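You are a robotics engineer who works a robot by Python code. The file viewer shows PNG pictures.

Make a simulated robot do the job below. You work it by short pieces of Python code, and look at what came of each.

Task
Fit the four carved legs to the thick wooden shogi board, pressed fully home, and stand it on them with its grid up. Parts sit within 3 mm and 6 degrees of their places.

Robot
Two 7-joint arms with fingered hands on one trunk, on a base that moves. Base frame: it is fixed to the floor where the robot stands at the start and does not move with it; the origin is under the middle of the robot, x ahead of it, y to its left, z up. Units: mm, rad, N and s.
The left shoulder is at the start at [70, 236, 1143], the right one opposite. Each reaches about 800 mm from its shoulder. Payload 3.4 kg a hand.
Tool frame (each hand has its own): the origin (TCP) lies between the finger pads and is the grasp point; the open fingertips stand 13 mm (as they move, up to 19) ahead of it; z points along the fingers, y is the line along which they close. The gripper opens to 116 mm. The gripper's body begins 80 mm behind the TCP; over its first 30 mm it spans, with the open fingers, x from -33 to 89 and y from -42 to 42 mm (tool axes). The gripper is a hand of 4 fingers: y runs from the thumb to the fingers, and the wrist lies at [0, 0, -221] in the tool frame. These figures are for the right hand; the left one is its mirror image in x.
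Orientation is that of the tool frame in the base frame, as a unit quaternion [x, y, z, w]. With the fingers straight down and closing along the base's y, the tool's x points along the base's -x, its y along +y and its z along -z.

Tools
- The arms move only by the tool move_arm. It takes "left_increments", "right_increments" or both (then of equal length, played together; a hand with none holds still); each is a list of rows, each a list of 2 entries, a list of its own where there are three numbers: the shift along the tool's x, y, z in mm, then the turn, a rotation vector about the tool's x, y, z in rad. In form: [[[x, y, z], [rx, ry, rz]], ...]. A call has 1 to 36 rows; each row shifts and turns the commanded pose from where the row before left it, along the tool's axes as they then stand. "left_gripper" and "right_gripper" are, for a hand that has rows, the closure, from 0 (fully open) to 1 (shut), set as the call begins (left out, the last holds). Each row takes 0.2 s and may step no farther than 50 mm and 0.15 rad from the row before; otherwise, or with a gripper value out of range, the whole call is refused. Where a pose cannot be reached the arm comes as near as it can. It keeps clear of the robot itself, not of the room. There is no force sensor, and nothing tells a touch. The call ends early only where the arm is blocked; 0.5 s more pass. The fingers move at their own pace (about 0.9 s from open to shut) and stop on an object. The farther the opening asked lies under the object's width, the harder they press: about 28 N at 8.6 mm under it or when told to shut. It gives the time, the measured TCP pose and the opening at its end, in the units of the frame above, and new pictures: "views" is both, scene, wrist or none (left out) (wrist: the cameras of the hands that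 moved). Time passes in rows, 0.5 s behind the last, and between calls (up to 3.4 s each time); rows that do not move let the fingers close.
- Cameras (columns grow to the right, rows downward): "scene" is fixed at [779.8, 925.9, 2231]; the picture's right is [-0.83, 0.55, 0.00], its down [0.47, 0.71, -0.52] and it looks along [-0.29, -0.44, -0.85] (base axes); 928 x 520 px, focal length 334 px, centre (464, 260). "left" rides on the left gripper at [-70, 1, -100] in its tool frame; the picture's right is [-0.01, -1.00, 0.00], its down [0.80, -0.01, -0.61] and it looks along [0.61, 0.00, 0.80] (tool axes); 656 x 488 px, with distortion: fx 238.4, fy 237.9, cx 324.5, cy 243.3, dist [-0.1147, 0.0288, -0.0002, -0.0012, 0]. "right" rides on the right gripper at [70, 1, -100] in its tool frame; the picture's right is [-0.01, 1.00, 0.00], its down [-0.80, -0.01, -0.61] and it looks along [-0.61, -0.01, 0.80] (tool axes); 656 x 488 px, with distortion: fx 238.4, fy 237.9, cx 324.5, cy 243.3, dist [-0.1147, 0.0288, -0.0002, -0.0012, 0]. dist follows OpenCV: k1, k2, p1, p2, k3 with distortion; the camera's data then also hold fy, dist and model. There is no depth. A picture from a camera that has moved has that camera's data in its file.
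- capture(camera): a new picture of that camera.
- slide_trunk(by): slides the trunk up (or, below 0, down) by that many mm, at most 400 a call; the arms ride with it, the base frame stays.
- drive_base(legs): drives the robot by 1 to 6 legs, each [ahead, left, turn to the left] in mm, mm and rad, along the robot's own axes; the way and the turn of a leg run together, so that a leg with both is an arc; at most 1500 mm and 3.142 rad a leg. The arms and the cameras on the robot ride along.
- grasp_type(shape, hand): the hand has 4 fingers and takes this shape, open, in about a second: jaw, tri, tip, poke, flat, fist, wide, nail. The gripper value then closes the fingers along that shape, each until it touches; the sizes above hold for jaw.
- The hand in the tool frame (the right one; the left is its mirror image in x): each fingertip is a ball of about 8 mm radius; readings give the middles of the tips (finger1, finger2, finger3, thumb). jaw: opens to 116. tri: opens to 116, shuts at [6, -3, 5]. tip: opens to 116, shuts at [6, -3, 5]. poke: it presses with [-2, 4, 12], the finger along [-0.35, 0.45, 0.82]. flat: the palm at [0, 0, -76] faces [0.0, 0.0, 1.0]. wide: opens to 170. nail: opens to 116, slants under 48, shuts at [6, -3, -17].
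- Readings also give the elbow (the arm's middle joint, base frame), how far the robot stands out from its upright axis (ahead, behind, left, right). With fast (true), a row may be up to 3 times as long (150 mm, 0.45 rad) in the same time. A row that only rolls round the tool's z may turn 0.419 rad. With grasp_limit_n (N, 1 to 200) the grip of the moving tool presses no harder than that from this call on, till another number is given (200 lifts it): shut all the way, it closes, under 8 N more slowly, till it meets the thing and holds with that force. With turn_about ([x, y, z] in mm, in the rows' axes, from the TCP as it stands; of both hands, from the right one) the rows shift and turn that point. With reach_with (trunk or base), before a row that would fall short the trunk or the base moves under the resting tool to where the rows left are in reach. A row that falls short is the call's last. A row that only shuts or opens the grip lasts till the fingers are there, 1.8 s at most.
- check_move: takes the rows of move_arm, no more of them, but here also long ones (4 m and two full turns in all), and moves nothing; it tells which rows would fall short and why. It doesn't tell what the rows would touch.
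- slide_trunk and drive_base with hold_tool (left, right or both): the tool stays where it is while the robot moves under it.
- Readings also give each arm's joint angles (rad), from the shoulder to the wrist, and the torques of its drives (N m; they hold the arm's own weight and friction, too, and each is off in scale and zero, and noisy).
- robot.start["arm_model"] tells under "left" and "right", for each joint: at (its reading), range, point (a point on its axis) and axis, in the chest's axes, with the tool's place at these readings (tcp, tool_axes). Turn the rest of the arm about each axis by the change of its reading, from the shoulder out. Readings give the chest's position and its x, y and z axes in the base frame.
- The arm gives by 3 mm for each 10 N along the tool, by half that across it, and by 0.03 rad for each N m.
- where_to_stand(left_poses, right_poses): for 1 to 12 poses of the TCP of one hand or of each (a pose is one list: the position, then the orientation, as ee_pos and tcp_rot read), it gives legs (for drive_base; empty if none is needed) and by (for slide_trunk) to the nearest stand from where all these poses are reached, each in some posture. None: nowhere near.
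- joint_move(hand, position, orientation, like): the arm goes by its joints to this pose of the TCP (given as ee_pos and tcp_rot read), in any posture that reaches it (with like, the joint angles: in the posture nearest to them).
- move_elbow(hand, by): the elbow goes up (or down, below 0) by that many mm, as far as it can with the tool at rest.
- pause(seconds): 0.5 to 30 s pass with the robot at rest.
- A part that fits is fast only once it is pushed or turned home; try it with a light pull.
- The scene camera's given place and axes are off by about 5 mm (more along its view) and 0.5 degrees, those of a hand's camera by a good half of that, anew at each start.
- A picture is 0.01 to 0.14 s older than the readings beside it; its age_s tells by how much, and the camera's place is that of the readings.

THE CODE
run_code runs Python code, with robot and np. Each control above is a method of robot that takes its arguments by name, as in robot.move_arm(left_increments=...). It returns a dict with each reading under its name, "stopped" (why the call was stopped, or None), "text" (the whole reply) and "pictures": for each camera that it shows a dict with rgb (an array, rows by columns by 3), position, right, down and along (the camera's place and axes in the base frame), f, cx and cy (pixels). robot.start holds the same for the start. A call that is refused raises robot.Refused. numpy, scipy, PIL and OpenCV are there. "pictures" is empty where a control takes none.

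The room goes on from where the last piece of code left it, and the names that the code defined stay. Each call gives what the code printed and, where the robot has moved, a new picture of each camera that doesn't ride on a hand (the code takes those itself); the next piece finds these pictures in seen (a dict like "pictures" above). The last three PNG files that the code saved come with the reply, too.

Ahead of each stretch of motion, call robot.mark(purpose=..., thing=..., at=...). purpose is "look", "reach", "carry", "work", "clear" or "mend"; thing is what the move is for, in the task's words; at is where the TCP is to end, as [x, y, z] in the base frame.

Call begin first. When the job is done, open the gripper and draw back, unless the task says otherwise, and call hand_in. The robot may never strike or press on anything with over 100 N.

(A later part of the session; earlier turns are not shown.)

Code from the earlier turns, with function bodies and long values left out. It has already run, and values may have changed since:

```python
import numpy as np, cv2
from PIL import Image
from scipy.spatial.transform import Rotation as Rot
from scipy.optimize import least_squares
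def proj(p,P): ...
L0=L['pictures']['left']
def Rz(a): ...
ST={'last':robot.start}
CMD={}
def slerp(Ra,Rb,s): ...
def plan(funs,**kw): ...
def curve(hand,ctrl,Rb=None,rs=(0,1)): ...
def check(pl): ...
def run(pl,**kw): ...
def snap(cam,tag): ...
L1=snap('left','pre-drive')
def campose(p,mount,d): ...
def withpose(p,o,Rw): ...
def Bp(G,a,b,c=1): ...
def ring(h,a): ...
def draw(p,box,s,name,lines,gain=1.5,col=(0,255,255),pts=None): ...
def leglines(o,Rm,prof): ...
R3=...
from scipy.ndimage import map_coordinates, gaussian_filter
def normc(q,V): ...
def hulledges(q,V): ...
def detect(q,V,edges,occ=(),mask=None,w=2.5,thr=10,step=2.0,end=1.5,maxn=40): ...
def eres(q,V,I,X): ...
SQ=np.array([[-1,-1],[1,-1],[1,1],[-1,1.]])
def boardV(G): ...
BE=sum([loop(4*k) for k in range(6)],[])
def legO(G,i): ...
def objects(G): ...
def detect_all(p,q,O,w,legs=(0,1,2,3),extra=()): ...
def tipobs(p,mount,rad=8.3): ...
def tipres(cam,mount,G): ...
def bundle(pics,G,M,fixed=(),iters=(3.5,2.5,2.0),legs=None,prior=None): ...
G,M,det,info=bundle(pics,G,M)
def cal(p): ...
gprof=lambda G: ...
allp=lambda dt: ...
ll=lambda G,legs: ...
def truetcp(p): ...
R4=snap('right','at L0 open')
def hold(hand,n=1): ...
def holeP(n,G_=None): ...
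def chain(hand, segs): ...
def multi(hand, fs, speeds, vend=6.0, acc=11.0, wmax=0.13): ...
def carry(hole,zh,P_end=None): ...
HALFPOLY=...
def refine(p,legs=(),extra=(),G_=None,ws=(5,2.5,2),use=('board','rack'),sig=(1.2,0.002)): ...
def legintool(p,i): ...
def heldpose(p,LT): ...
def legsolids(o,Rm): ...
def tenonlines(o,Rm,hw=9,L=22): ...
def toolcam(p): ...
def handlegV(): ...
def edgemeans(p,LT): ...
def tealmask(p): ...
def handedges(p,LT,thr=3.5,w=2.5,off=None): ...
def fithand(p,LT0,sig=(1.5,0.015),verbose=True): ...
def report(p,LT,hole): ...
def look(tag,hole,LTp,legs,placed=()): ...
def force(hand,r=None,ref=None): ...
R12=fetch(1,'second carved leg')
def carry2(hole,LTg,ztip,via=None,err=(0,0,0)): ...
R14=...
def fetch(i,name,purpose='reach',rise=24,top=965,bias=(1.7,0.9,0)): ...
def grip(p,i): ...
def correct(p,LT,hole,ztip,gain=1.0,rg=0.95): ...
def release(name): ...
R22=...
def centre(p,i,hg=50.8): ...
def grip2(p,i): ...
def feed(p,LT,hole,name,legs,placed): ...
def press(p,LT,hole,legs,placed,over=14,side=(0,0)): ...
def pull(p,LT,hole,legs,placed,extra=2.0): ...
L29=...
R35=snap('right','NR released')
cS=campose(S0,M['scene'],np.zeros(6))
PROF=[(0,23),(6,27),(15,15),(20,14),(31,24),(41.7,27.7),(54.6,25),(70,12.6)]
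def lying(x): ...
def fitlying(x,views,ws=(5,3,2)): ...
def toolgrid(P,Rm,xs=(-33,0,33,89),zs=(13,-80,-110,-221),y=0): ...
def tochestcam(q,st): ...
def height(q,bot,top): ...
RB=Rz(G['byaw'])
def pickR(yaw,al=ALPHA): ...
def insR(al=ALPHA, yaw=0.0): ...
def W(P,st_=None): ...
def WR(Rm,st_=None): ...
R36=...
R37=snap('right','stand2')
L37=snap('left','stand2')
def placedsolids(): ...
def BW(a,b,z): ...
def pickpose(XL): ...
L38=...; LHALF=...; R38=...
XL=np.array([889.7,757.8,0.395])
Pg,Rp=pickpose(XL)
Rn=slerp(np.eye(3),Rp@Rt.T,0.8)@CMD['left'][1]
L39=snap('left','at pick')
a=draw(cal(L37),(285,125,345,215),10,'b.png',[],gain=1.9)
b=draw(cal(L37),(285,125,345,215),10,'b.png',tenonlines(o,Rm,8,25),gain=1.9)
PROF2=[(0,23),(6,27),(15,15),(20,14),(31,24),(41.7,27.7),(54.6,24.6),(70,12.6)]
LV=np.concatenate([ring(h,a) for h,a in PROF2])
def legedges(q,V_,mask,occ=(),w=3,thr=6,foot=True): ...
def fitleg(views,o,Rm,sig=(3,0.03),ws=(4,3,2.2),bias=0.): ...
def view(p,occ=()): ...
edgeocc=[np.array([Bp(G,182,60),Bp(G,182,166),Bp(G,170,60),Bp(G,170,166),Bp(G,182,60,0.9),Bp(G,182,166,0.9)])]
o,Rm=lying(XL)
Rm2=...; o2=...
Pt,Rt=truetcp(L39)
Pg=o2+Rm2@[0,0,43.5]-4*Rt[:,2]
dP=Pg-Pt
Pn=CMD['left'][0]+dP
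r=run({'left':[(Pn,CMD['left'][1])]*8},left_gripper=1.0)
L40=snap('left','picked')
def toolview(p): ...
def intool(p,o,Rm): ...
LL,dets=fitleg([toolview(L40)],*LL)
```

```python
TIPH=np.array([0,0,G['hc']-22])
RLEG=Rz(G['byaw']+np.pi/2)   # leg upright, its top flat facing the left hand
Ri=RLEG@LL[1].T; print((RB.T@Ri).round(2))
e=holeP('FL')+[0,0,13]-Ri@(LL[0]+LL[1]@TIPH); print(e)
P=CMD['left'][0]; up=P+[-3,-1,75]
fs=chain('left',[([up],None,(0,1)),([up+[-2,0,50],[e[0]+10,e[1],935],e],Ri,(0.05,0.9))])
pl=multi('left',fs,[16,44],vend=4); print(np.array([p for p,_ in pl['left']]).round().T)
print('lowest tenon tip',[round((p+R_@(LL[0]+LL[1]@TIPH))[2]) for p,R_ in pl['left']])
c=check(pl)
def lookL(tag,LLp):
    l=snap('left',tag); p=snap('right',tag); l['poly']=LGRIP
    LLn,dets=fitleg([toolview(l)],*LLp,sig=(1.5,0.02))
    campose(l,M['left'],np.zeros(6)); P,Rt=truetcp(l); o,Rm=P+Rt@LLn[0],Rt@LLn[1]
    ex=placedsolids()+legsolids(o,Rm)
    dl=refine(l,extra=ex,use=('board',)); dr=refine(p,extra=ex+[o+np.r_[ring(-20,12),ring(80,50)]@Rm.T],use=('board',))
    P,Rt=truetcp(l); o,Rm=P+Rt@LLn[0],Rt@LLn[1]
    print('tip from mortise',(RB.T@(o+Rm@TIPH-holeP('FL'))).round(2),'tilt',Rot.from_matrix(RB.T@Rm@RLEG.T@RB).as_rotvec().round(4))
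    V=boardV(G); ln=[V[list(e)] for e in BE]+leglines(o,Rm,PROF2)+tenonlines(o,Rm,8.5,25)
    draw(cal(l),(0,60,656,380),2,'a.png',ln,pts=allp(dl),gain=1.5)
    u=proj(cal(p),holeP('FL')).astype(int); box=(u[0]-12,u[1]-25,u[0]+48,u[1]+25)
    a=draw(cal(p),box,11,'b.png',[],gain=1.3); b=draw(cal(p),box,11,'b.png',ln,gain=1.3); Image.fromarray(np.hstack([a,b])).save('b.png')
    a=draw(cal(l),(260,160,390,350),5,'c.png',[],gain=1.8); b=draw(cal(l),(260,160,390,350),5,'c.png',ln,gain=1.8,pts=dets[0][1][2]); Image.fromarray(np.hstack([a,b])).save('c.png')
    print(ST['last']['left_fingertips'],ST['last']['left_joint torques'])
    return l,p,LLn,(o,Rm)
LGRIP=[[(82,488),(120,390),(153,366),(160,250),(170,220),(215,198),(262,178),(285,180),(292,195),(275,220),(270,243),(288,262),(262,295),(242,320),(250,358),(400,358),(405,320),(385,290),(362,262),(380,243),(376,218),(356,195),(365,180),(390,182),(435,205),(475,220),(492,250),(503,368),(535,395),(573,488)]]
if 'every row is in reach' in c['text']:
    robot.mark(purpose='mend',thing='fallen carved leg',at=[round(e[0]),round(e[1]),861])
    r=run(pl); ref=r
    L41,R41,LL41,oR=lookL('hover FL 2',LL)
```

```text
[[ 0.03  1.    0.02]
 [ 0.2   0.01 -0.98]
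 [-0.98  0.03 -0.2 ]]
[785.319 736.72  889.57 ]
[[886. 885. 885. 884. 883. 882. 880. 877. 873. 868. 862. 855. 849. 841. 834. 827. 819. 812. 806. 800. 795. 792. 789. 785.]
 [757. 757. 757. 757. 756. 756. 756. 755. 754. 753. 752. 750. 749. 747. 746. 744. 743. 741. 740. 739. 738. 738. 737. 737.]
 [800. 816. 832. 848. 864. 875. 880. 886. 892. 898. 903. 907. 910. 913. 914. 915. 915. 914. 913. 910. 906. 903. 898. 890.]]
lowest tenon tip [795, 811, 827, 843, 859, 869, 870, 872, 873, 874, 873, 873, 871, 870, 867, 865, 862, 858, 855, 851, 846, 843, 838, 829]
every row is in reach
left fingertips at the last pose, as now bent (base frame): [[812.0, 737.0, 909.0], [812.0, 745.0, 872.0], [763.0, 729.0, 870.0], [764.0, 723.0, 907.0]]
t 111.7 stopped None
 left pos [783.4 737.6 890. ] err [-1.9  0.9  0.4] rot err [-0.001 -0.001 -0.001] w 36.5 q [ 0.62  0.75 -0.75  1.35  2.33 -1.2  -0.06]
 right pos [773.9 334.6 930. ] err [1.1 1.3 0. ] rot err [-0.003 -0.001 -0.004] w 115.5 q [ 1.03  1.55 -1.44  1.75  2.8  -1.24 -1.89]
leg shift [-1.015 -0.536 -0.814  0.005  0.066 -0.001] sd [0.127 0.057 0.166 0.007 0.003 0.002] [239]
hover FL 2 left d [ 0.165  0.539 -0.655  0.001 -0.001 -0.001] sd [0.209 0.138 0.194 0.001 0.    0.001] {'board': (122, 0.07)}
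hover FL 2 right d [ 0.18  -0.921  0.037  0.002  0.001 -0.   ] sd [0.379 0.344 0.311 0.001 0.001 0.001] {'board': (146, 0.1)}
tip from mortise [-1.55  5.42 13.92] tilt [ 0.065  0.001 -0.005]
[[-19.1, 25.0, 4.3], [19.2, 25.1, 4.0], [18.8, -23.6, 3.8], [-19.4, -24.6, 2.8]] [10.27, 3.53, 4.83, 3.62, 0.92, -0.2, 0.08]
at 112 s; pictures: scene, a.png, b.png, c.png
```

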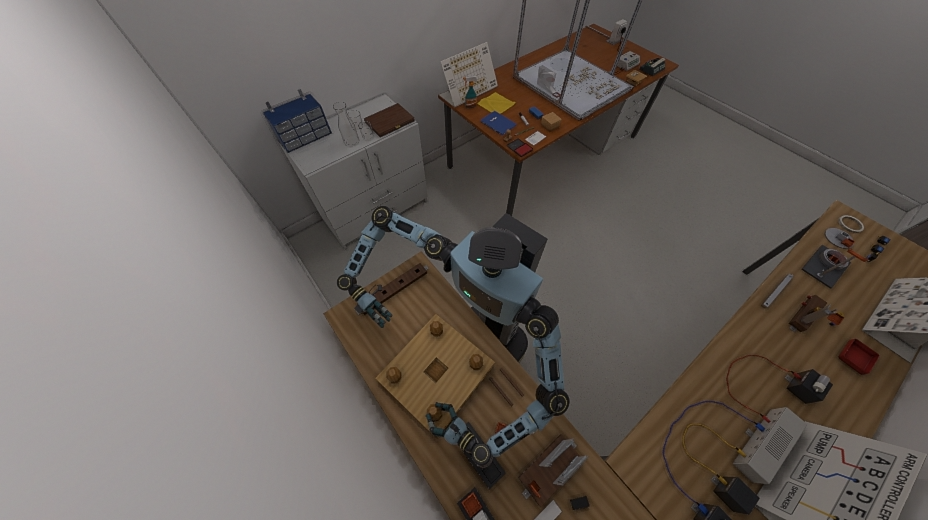

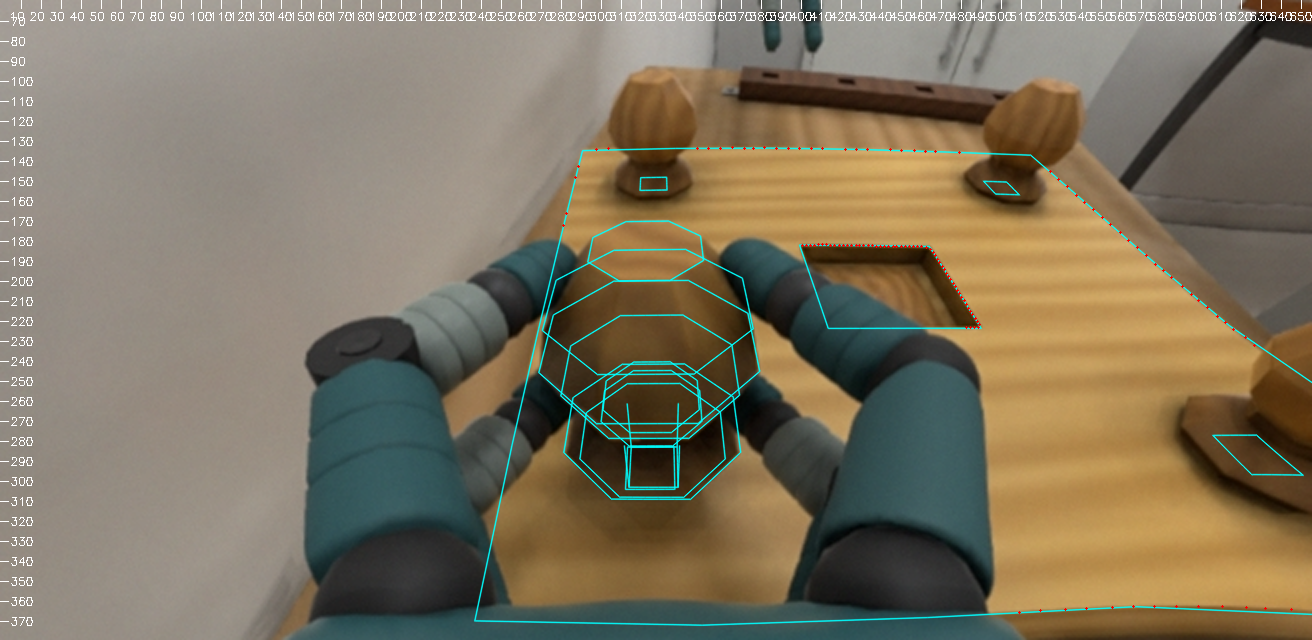

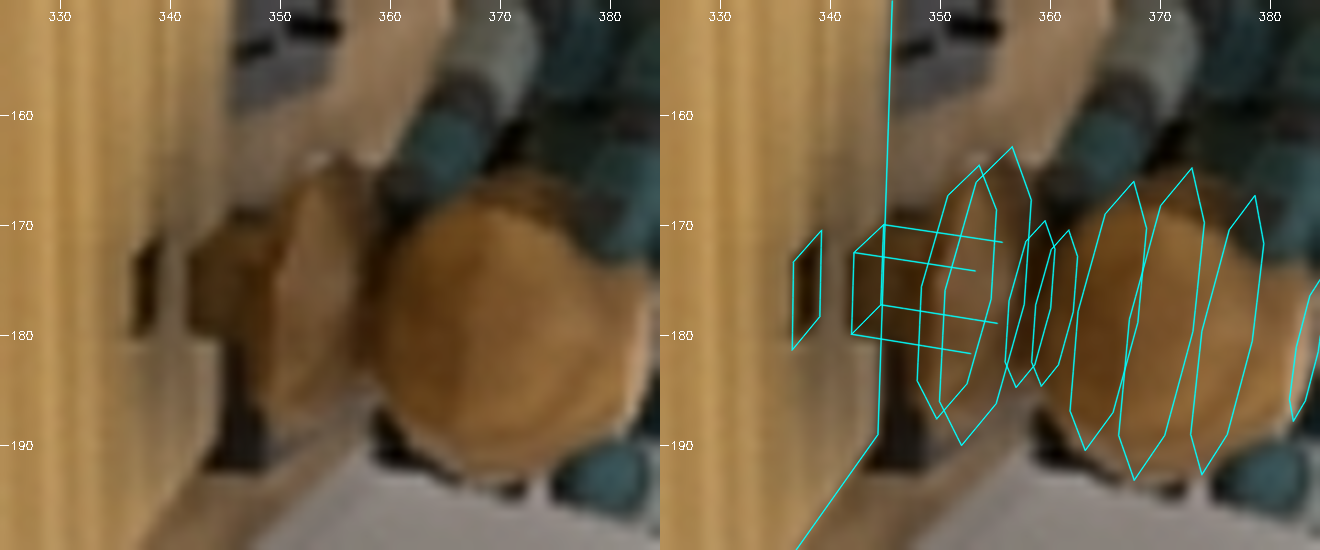

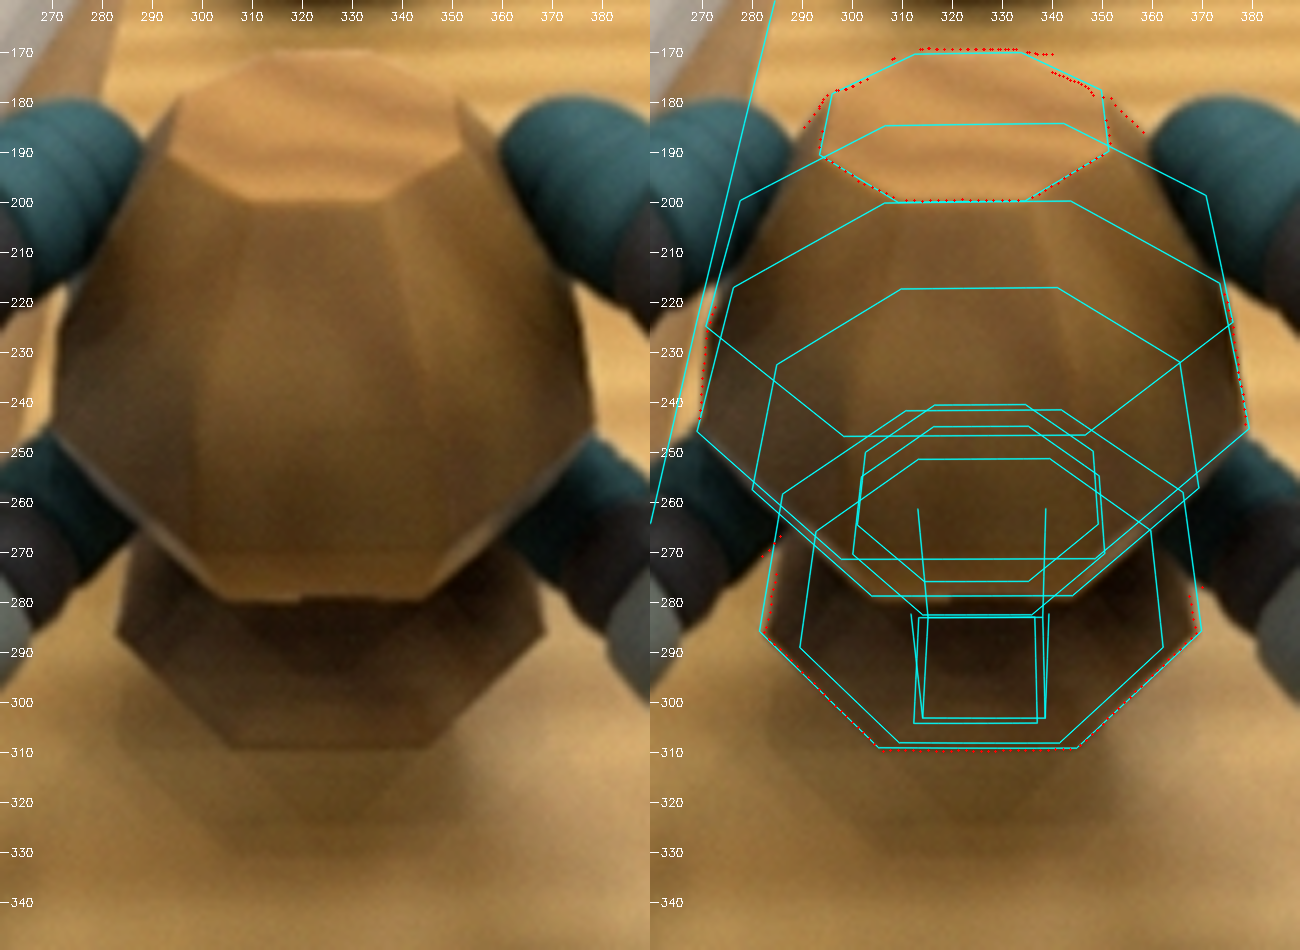

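```python
PR=np.array([(0,23),(6,26.9),(15,15),(20,14),(31,24),(41.7,27.7),(53,25.2),(63,19.3),(70,12.8)],float)
def LVof(PR): return np.concatenate([ring(h,a) for h,a in PR])
def legedges(q,V_,mask,occ=(),w=3,thr=7,foot=True,tenon=False):
    B=V_[32:72]; C=V_[:24]; out=[]
    I,X,m=detect(q,B,hulledges(q,B),occ=list(occ)+[C],mask=mask,w=w,thr=thr,end=0.8,step=1.5); out.append((I+32,X,m))
    I,X,m=detect(q,C,[e for e in hulledges(q,C) if max(e)<16],occ=list(occ)+[B],mask=mask,w=w,thr=thr,end=1,step=1.5); out.append((I,X,m))
    n=V_[64:72].mean(0)-V_[56:64].mean(0); n/=np.linalg.norm(n); d=q['position']-V_[64:72].mean(0)
    if foot and n@d/np.linalg.norm(d)>0.3:
        I,X,m=detect(q,V_,[(64+k,64+(k+1)%8) for k in range(8)],occ=list(occ),mask=mask,w=w,thr=thr,end=1.5,step=1.5); out.append((I,X,m))
    if tenon:
        T_=V_[72:]; I,X,m=detect(q,T_,hulledges(q,T_),occ=list(occ)+[V_[:16]],mask=mask,w=min(w,2),thr=thr,end=1,step=1); out.append((I+72,X,m))
    I,X,m=[np.concatenate([u[k] for u in out]) for k in range(3)]; I=I.astype(int)
    # polarity: +1 where the brighter side lies at positive residual
    x,_=normc(q,V_); dd=x[I[:,1]]-x[I[:,0]]; nn=np.c_[dd[:,1],-dd[:,0]]/np.linalg.norm(dd,axis=1)[:,None]
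    g=q['src']['rgb'].astype(float).mean(2); a=map_coordinates(g,(m+2*nn).T[::-1],order=1); b=map_coordinates(g,(m-2*nn).T[::-1],order=1)
    return I,X,m,(a-b)/(a+b+1)
for p in (R35,R36): p['poly']=HALFPOLY if p is R35 else None
d_=refine(R35,extra=placedsolids(),use=('board',)); d_=refine(R36,extra=placedsolids(),use=('board',)); d_=refine(L29,extra=placedsolids(),use=('board',))
KN=[(R4,legO(G,0),Rz(G['ryaw'])),(R3,legO(G,0),Rz(G['ryaw'])),(R3,legO(G,1),Rz(G['ryaw'])),(R12,legO(G,1),Rz(G['ryaw'])),(R22,legO(G,2),Rz(G['ryaw'])),(L0,legO(G,0),Rz(G['ryaw'])),(L1,legO(G,0),Rz(G['ryaw']))]
KN+=[(p,holeP(h),RB) for p,h in ((R35,'NR'),(R36,'NR'),(R36,'NL'),(R37,'FR'),(R37,'NL'),(R38,'FR'),(R38,'NL'),(L29,'NL'),(L29,'FR'),(L41,'FR'),(L41,'NR'))]
BIAS={'left':0.,'right':0.}
for w in (3,2.2,2):
    dets=[]
    for p,o,Rm in KN:
        q,mask,_=view(p); dets.append((q,o,Rm,legedges(q,LVof(PR)@Rm.T+o,mask,(),w)))
    def f(x,parts=False):
        V_=LVof(x[:18].reshape(9,2)); out=[]
        for k,(q,o,Rm,(I,X,m,pol)) in enumerate(dets):
            out.append((eres(q,V_@Rm.T+o+x[20+3*k:23+3*k],I,X)-pol*x[18+(q['cam']=='right')])/0.35)
        if parts: return [(len(e),round(float(np.median(np.abs(e))*.35),2)) for e in out]
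        e=np.concatenate(out)
        return np.r_[np.sign(e)*np.sqrt(np.log1p(e**2))*0.7,(x[:18]-PR.ravel())/np.r_[.5,1,[1.5]*16],x[20:]/0.25]
    s=least_squares(f,np.r_[PR.ravel(),0,0,np.zeros(3*len(KN))]); PR=s.x[:18].reshape(9,2); BIAS={'left':s.x[18],'right':s.x[19]}
print(PR.round(2).tolist(),BIAS); print(f(s.x,True)); print(s.x[20:].reshape(-1,3).round(2))
```

```text
NR released right d [ 0.886 -0.175  0.144 -0.002  0.002  0.001] sd [0.091 0.083 0.16  0.001 0.001 0.   ] {'board': (88, 0.08)}
side right d [ 0.327 -2.117 -0.121  0.001 -0.001  0.   ] sd [0.169 0.101 0.167 0.001 0.001 0.   ] {'board': (173, 0.07)}
after NL left d [ 0.958 -0.922 -0.592 -0.    -0.     0.   ] sd [0.304 0.509 0.433 0.001 0.001 0.001] {'board': (147, 0.11)}
[[-0.5, 22.83], [5.77, 26.78], [15.0, 15.0], [20.0, 14.0], [28.49, 23.03], [41.95, 27.71], [53.6, 25.16], [64.35, 17.5], [70.24, 12.95]] {'left': np.float64(-0.67071558127709), 'right': np.float64(-0.48367868152081556)}
[(272, 0.1), (197, 0.09), (167, 0.12), (277, 0.11), (270, 0.12), (142, 0.18), (95, 0.31), (256, 0.12), (261, 0.18), (114, 0.35), (87, 0.19), (67, 0.18), (75, 0.21), (77, 0.32), (77, 0.18), (36, 0.22), (95, 0.34), (101, 0.19)]
[[-0.01  0.03  0.13]
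 [ 0.07  0.03  0.12]
 [ 0.12 -0.02  0.12]
 [ 0.02  0.01  0.11]
 [ 0.03 -0.01  0.13]
 [-0.16 -0.22  0.04]
 [ 0.04 -0.1   0.17]
 [ 0.21  0.25  0.33]
 [ 0.05  0.11 -0.17]
 [ 0.   -0.02  0.02]
 [ 0.06 -0.1  -0.05]
 [ 0.13 -0.02 -0.16]
 [-0.05 -0.03 -0.15]
 [ 0.06  0.   -0.13]
 [-0.08  0.   -0.06]
 [-0.14 -0.15 -0.06]
 [-0.1  -0.04 -0.09]
 [-0.08  0.11 -0.3 ]]
at 112 s; pictures: none, as the robot has not moved
```

```python
PROF2=[tuple(u) for u in PR]
LV=np.r_[LVof(PR),np.c_[SQ*8.5,np.full(4,0.)],np.c_[SQ*8.5,np.full(4,-19.)]]
def fitleg(views,o,Rm,sig=(3,0.04),ws=(4,3,2.2),tenon=False):
    x=np.zeros(6); c=np.array([0,0,43.])
    def mk(x):
        R_=Rot.from_rotvec(x[3:]).as_matrix()@Rm; return o+Rm@c+x[:3]-R_@c,R_
    for w in ws:
        t,R_=mk(x); dets=[(q,legedges(q,LV@R_.T+t,mask,occ,w,tenon=tenon and q['cam']=='right')) for q,mask,occ in views]
        def f(x):
            t,R_=mk(x); e=np.concatenate([(eres(q,LV@R_.T+t,I,X)-pol*BIAS[q['cam']])/(0.5 if q['cam']=='left' else 0.3) for q,(I,X,_,pol) in dets])
            return np.r_[np.sign(e)*np.sqrt(np.log1p(e**2))*0.7,x/np.r_[[sig[0]]*3,[sig[1]]*3]]
        s=least_squares(f,x,x_scale=np.r_[[1]*3,[.01]*3]); x=s.x
    print('leg shift',x.round(3),'sd',np.sqrt(np.diag(np.linalg.inv(s.jac.T@s.jac))).round(3),[len(d[1][0]) for d in dets])
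    return mk(x),dets
def rep(o,Rm):
    tip=RB.T@(o+Rm@TIPH-holeP('FL')); rv=Rot.from_matrix(RB.T@Rm@RLEG.T@RB).as_rotvec(); print('   tip from mortise',tip.round(2),'tilt',rv.round(4)); return tip,rv
for vs,tn in (([view(L41)],False),([view(L41),view(R41)],True)):
    oJ,dets=fitleg(vs,*oR,tenon=tn); rep(*oJ)
ln=leglines(*oJ,PROF2)+tenonlines(*oJ,8.5,25)
a=draw(cal(L41),(260,160,390,320),5,'a.png',[],gain=1.8,pts=dets[0][1][2]); b=draw(cal(L41),(260,160,390,320),5,'a.png',ln,gain=1.8); Image.fromarray(np.hstack([a,b])).save('a.png')
box=(328,155,392,200); a=draw(cal(R41),box,10,'b.png',[],gain=1.4,pts=dets[1][1][2]); b=draw(cal(R41),box,10,'b.png',ln,gain=1.4); Image.fromarray(np.hstack([a,b])).save('b.png')
S41=snap('scene','hover'); q=withpose(S41,*cS); box=(415,395,460,440)
a=draw(q,box,14,'c.png',[],gain=1.7); b=draw(q,box,14,'c.png',leglines(*oJ,[PROF2[5],PROF2[8]]),gain=1.7); Image.fromarray(np.hstack([a,b])).save('c.png')
```

```text
leg shift [ 0.117 -0.324 -0.66   0.016  0.005  0.004] sd [0.065 0.121 0.145 0.003 0.002 0.007] [230]
   tip from mortise [-1.55  6.05 13.33] tilt [ 0.082  0.001 -0.001]
leg shift [ 0.151 -0.409 -0.78   0.017  0.005  0.005] sd [0.062 0.112 0.133 0.003 0.002 0.007] [232, 36]
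   tip from mortise [-1.52  6.05 13.22] tilt [0.083 0.001 0.   ]
at 112 s; pictures: a.png, b.png, c.png
```

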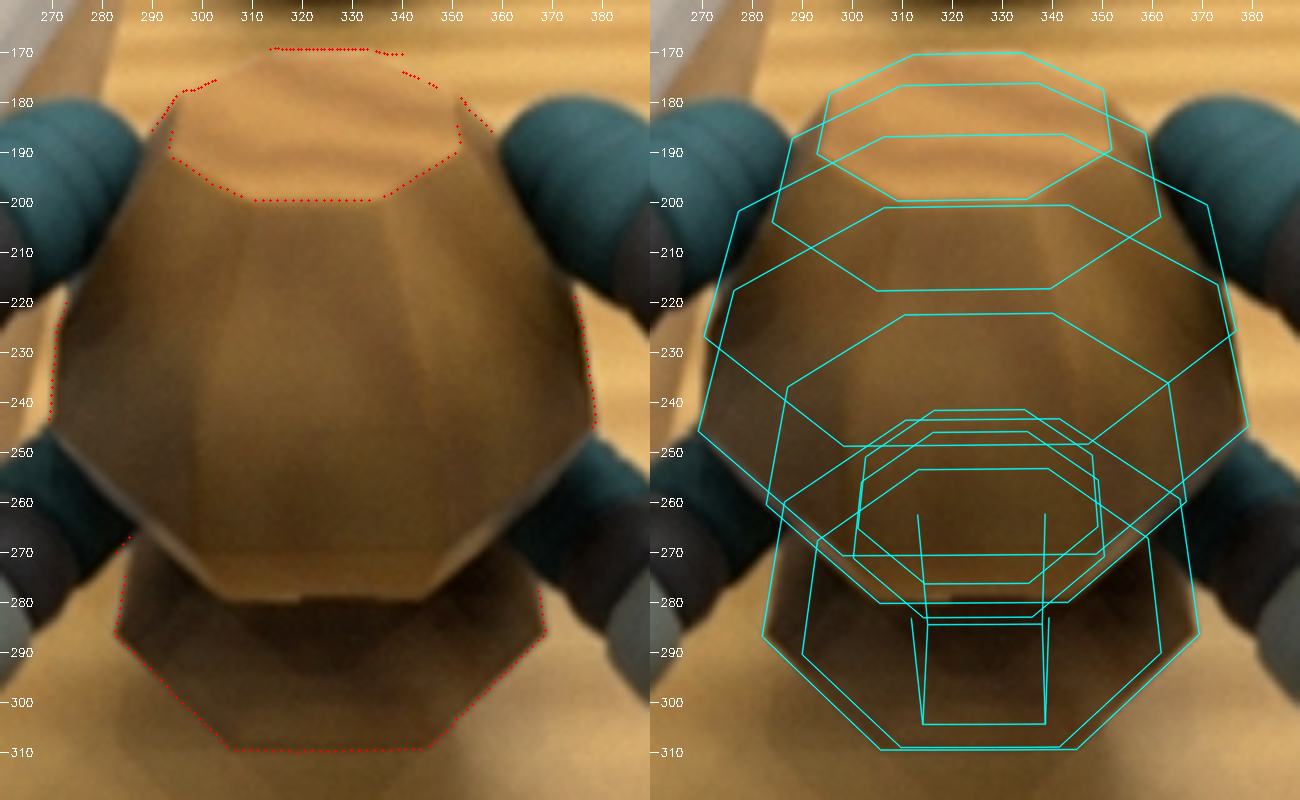

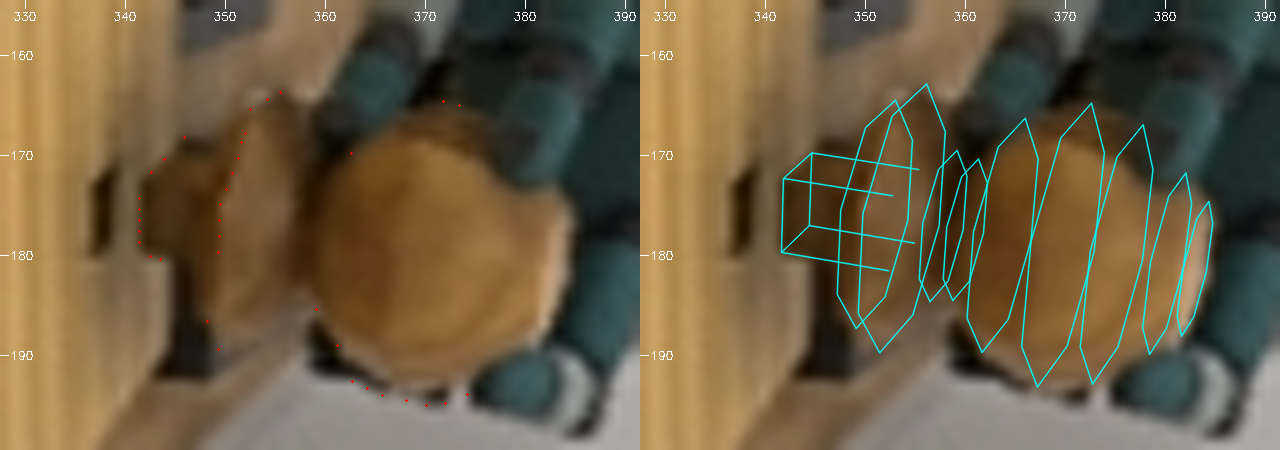

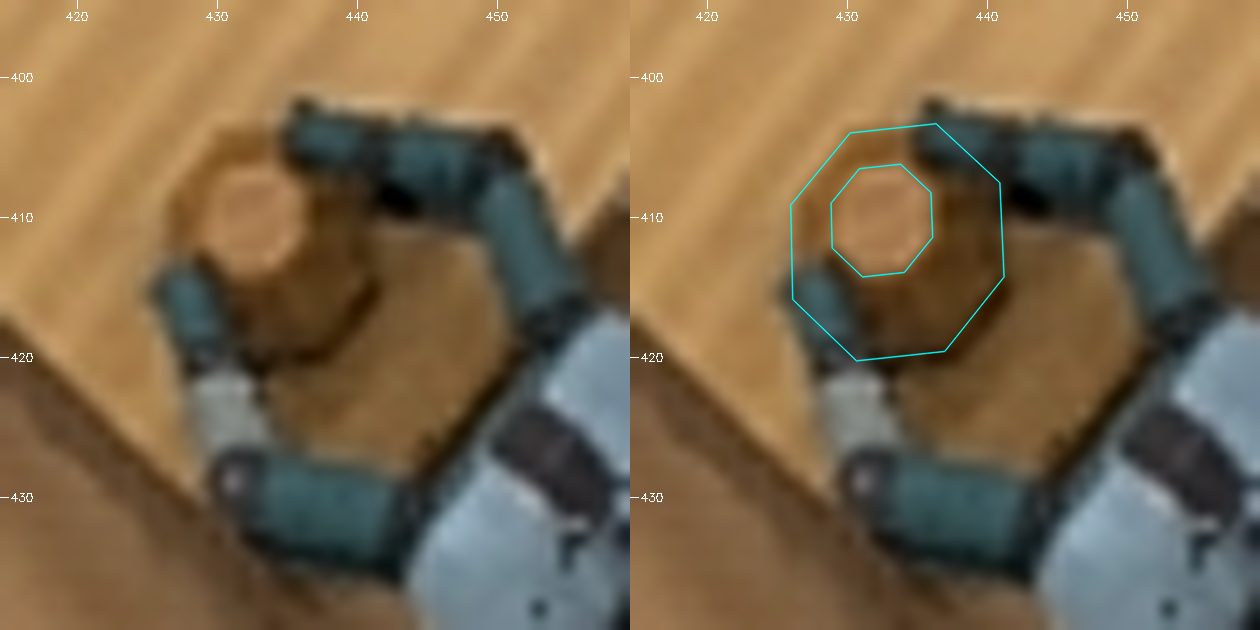

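```python
def correctL(l,oJ,ztip,rg=0.95):
    o,Rl=oJ; P,Rm=truetcp(l); dR=slerp(np.eye(3),RLEG@Rl.T,rg)
    Pn=holeP('FL')+[0,0,ztip]-dR@(o+Rl@TIPH-P)
    return CMD['left'][0]+Pn-P,dR@CMD['left'][1]
def lookL(tag,LLp):
    l=snap('left',tag); p=snap('right',tag); l['poly']=LGRIP
    campose(l,M['left'],np.zeros(6)); P,Rt=truetcp(l); o,Rm=P+Rt@LLp[0],Rt@LLp[1]
    ex=placedsolids()+legsolids(o,Rm)
    dl=refine(l,extra=ex,use=('board',)); dr=refine(p,extra=ex+[o+np.r_[ring(-20,12),ring(80,50)]@Rm.T],use=('board',))
    P,Rt=truetcp(l); oJ,dets=fitleg([view(l),view(p)],P+Rt@LLp[0],Rt@LLp[1],tenon=True); rep(*oJ)
    V=boardV(G); ln=[V[list(e)] for e in BE]+leglines(*oJ,PROF2)+tenonlines(*oJ,8.5,25)
    u=proj(cal(p),holeP('FL')).astype(int); box=(u[0]-12,u[1]-25,u[0]+48,u[1]+25)
    a=draw(cal(p),box,11,'b.png',[],gain=1.3); b=draw(cal(p),box,11,'b.png',ln,gain=1.3); Image.fromarray(np.hstack([a,b])).save('b.png')
    a=draw(cal(l),(260,160,390,330),5,'c.png',[],gain=1.8,pts=dets[0][1][2]); b=draw(cal(l),(260,160,390,330),5,'c.png',ln,gain=1.8); Image.fromarray(np.hstack([a,b])).save('c.png')
    print(ST['last']['left_fingertips'],ST['last']['left_joint torques'])
    return l,p,intool(l,*oJ),oJ
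LL41=intool(L41,*oJ)
Pn,Rn=correctL(L41,oJ,7.0); P=CMD['left'][0]; print(Pn-P)
r=run(plan({'left':curve('left',[[Pn[0],Pn[1],P[2]-2],Pn],Rn)},vmax=6,wmax=0.05)); ref=r
L42,R42,LL42,oJ=lookL('low FL 2',LL41)
```

```text
[ 1.796 -0.861 -6.288]
t 113.2 stopped None
 left pos [788.1 736.5 883.3] err [1.  0.6 0. ] rot err [ 0.002 -0.    -0.002] w 36.5 q [ 0.6   0.69 -0.73  1.26  2.37 -1.24 -0.13]
 right pos [773.9 334.5 930.1] err [1.1 1.2 0.1] rot err [-0.003 -0.001 -0.004] w 115.5 q [ 1.03  1.55 -1.44  1.75  2.8  -1.24 -1.89]
low FL 2 left d [-0.54  -0.264 -0.465  0.002 -0.002 -0.001] sd [0.232 0.132 0.196 0.001 0.    0.001] {'board': (125, 0.08)}
low FL 2 right d [ 0.266 -0.989  0.055  0.002  0.001  0.   ] sd [0.379 0.344 0.316 0.001 0.001 0.001] {'board': (139, 0.08)}
leg shift [-0.008 -0.088  0.122 -0.002  0.    -0.   ] sd [0.064 0.13  0.1   0.002 0.002 0.007] [200, 40]
   tip from mortise [ 1.81 -1.3   6.43] tilt [ 0.005 -0.001  0.001]
[[-19.1, 25.0, 4.3], [19.2, 25.1, 4.0], [18.8, -23.6, 3.8], [-19.9, -23.7, 3.9]] [10.99, 3.37, 4.43, 3.88, 0.87, -0.26, 0.07]
at 113 s; pictures: scene, b.png, c.png
```

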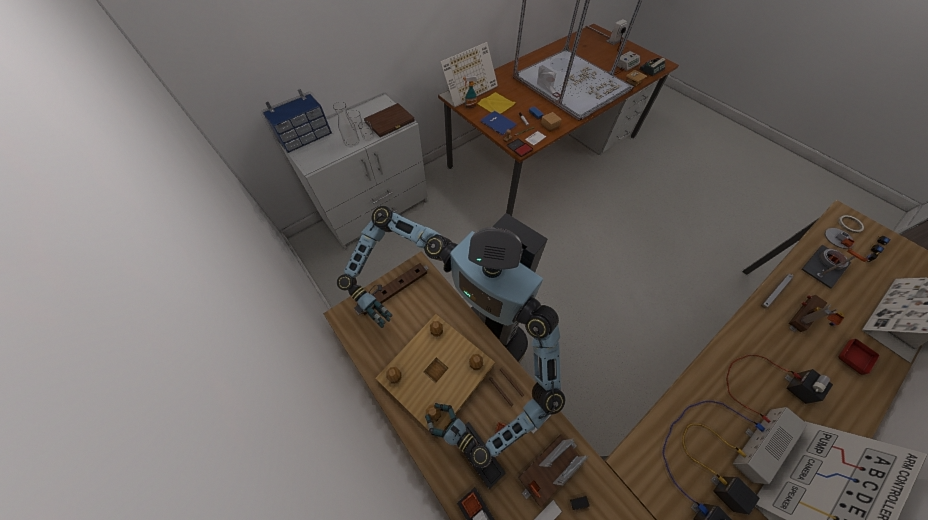

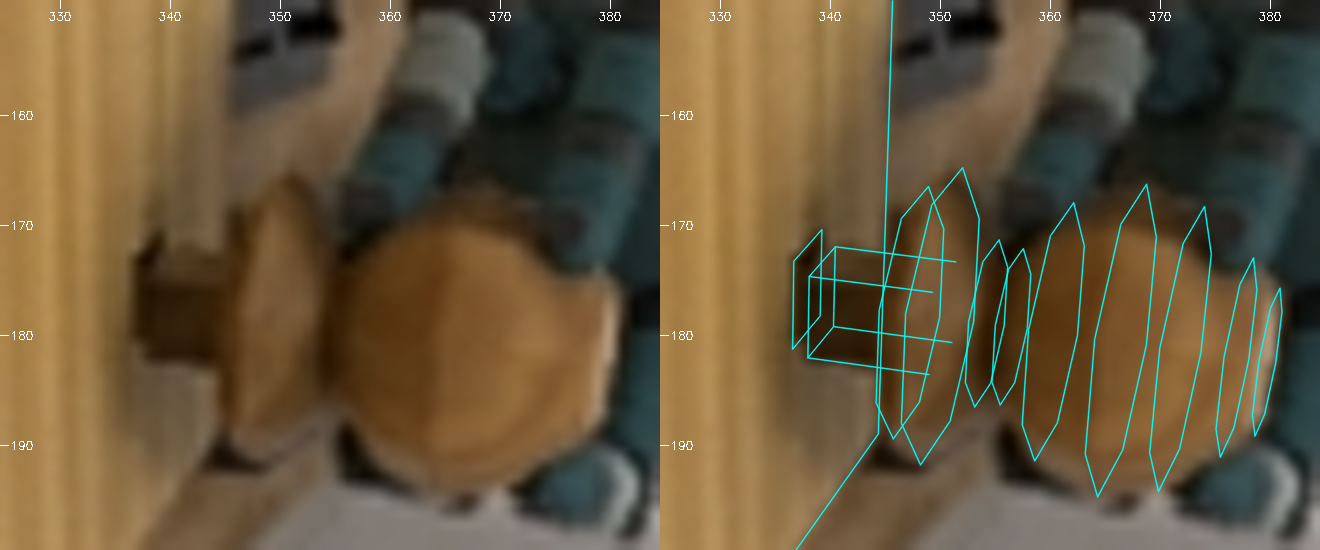

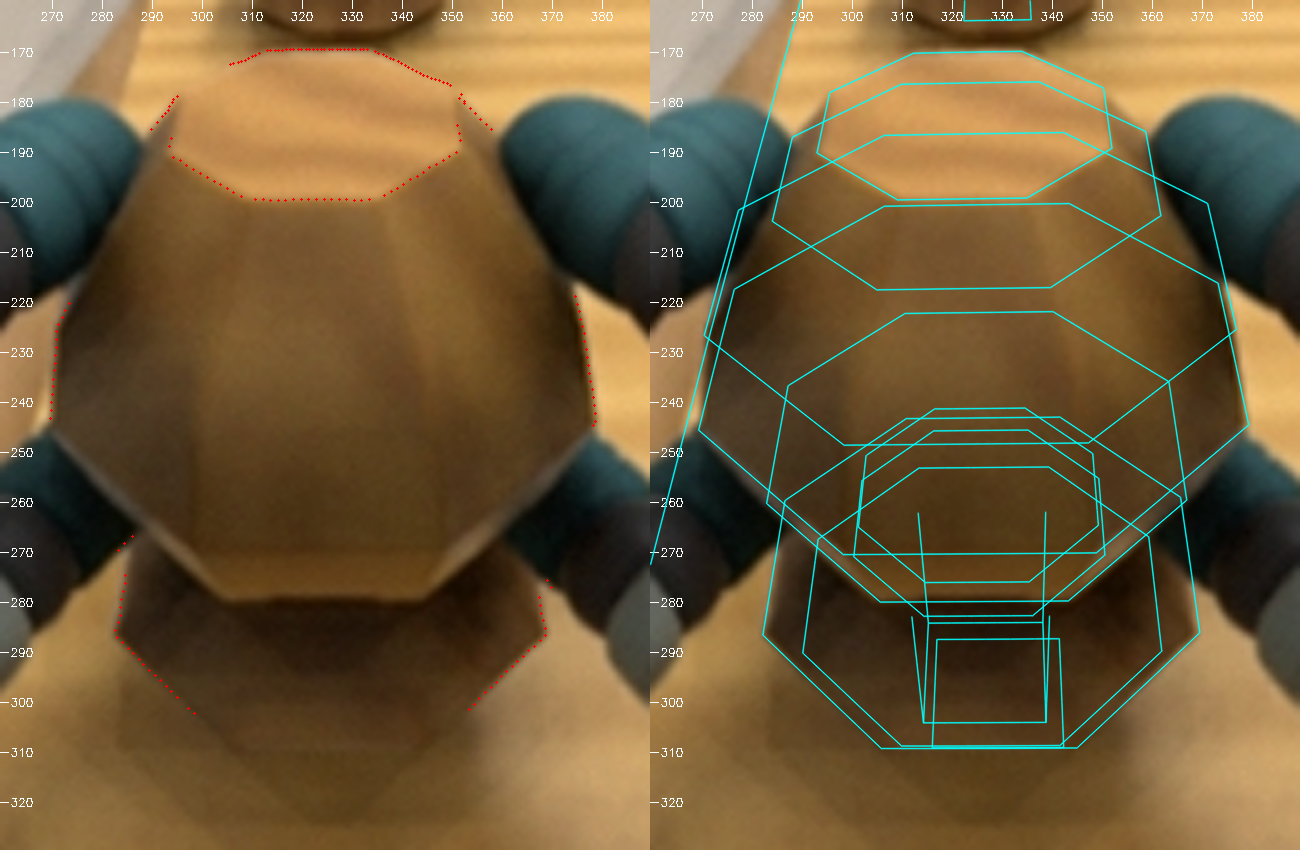

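```python
Pn,Rn=correctL(L42,oJ,1.0); P=CMD['left'][0]; print(Pn-P); D_=P[2]-Pn[2]
robot.mark(purpose='work',thing='fallen carved leg into its mortise',at=[787,734,861])
r=run({'left':[(np.array([Pn[0],Pn[1],P[2]-dz]),Rn) for dz in (0.2,1.2,3,D_)]})
print('force',force('left',ref=ref).round(1))
L43,R43,LL43,oJ=lookL('dip FL 2',LL42)
```

```text
[-2.158  1.042 -5.446]
t 114.6 stopped None
 left pos [785.4 737.8 879.7] err [0.4 0.9 1.9] rot err [ 0.005 -0.002  0.003] w 36.7 q [ 0.59  0.69 -0.72  1.26  2.37 -1.25 -0.14]
 right pos [773.6 334.2 930.1] err [0.8 0.9 0.1] rot err [-0.001 -0.002 -0.003] w 115.5 q [ 1.03  1.55 -1.44  1.74  2.8  -1.24 -1.89]
force [-0.5  0.5 -4. ]
dip FL 2 left d [-0.935 -0.405 -0.048  0.001 -0.002 -0.002] sd [0.225 0.134 0.2   0.001 0.    0.001] {'board': (123, 0.1)}
dip FL 2 right d [ 0.337 -0.814 -0.106  0.001  0.001 -0.001] sd [0.379 0.345 0.318 0.001 0.001 0.001] {'board': (139, 0.09)}
leg shift [-0.009 -0.038  0.063 -0.002  0.    -0.003] sd [0.063 0.138 0.099 0.003 0.002 0.008] [191, 41]
   tip from mortise [-0.78  0.78  3.1 ] tilt [ 0.002 -0.    -0.002]
[[-19.1, 25.0, 4.3], [19.2, 25.1, 4.0], [18.8, -23.6, 3.8], [-20.2, -23.3, 2.9]] [9.15, 4.03, 3.16, 2.73, 0.05, -0.25, 0.03]
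at 115 s; pictures: scene, b.png, c.png
```

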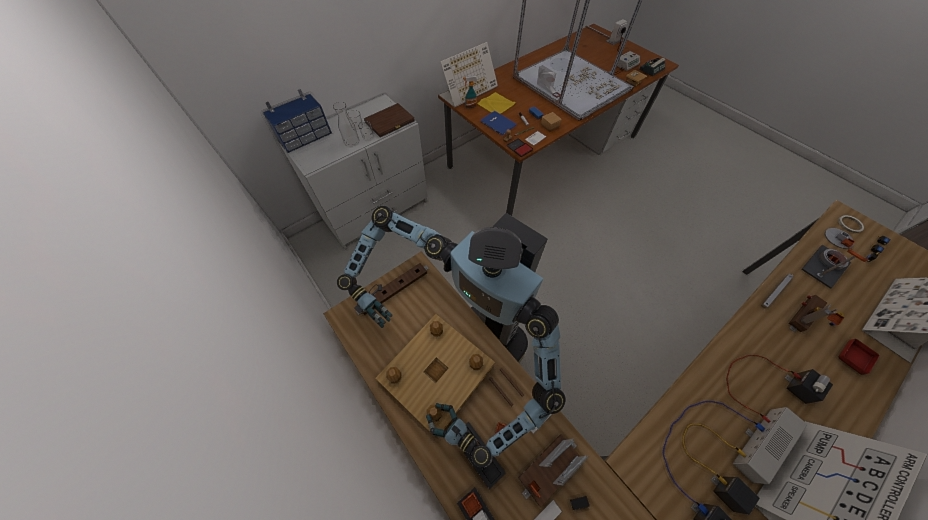

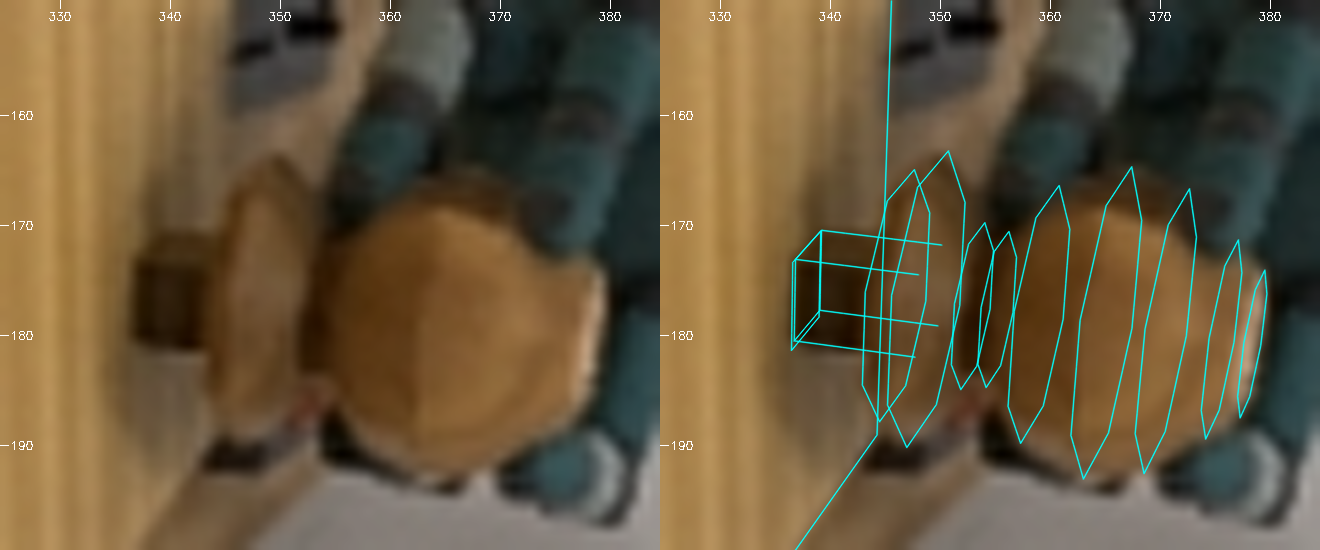

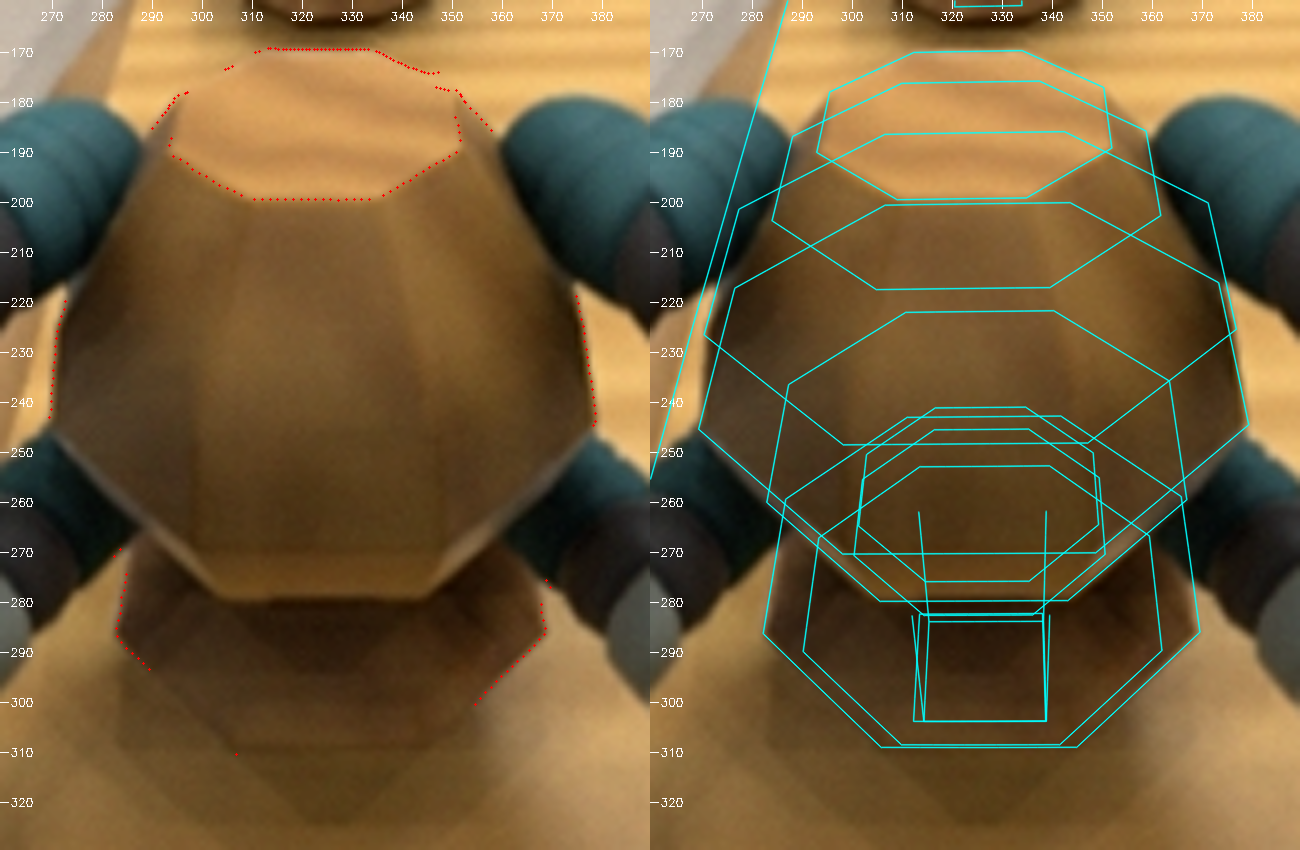

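```python
P,Rm=CMD['left']; d=RB@[0.9,-1.0,0]
r=run({'left':[(P+d*0.7+[0,0,0.4],Rm),(P+d,Rm),(P+d-[0,0,1.5],Rm)]})
print('force',force('left',ref=ref).round(1))
L44,R44,LL44,oJ=lookL('dip2 FL 2',LL43)
```

```text
t 116.0 stopped None
 left pos [786.8 735.7 877.7] err [ 0.7 -0.5  1.4] rot err [ 0.004 -0.001 -0.002] w 36.7 q [ 0.59  0.69 -0.72  1.25  2.37 -1.25 -0.15]
 right pos [773.8 334.6 930.1] err [1.  1.3 0.1] rot err [-0.003 -0.001 -0.004] w 115.5 q [ 1.03  1.55 -1.44  1.74  2.8  -1.24 -1.89]
force [-2.2  0.5  1. ]
dip2 FL 2 left d [-0.21  -0.19  -0.468  0.004 -0.001 -0.   ] sd [0.23  0.148 0.202 0.001 0.    0.001] {'board': (127, 0.1)}
dip2 FL 2 right d [ 0.153 -0.839  0.019  0.002  0.     0.   ] sd [0.385 0.34  0.312 0.001 0.001 0.001] {'board': (140, 0.09)}
leg shift [-0.076  0.073  0.049  0.005  0.001 -0.003] sd [0.063 0.137 0.097 0.003 0.002 0.008] [199, 40]
   tip from mortise [ 0.15 -0.22  0.64] tilt [ 0.008  0.001 -0.006]
[[-19.1, 25.0, 4.3], [19.2, 25.1, 4.0], [18.8, -23.6, 3.8], [-18.7, -24.5, 3.0]] [10.49, 3.77, 4.72, 4.66, 1.06, -0.2, 0.01]
at 116 s; pictures: scene, b.png, c.png
```

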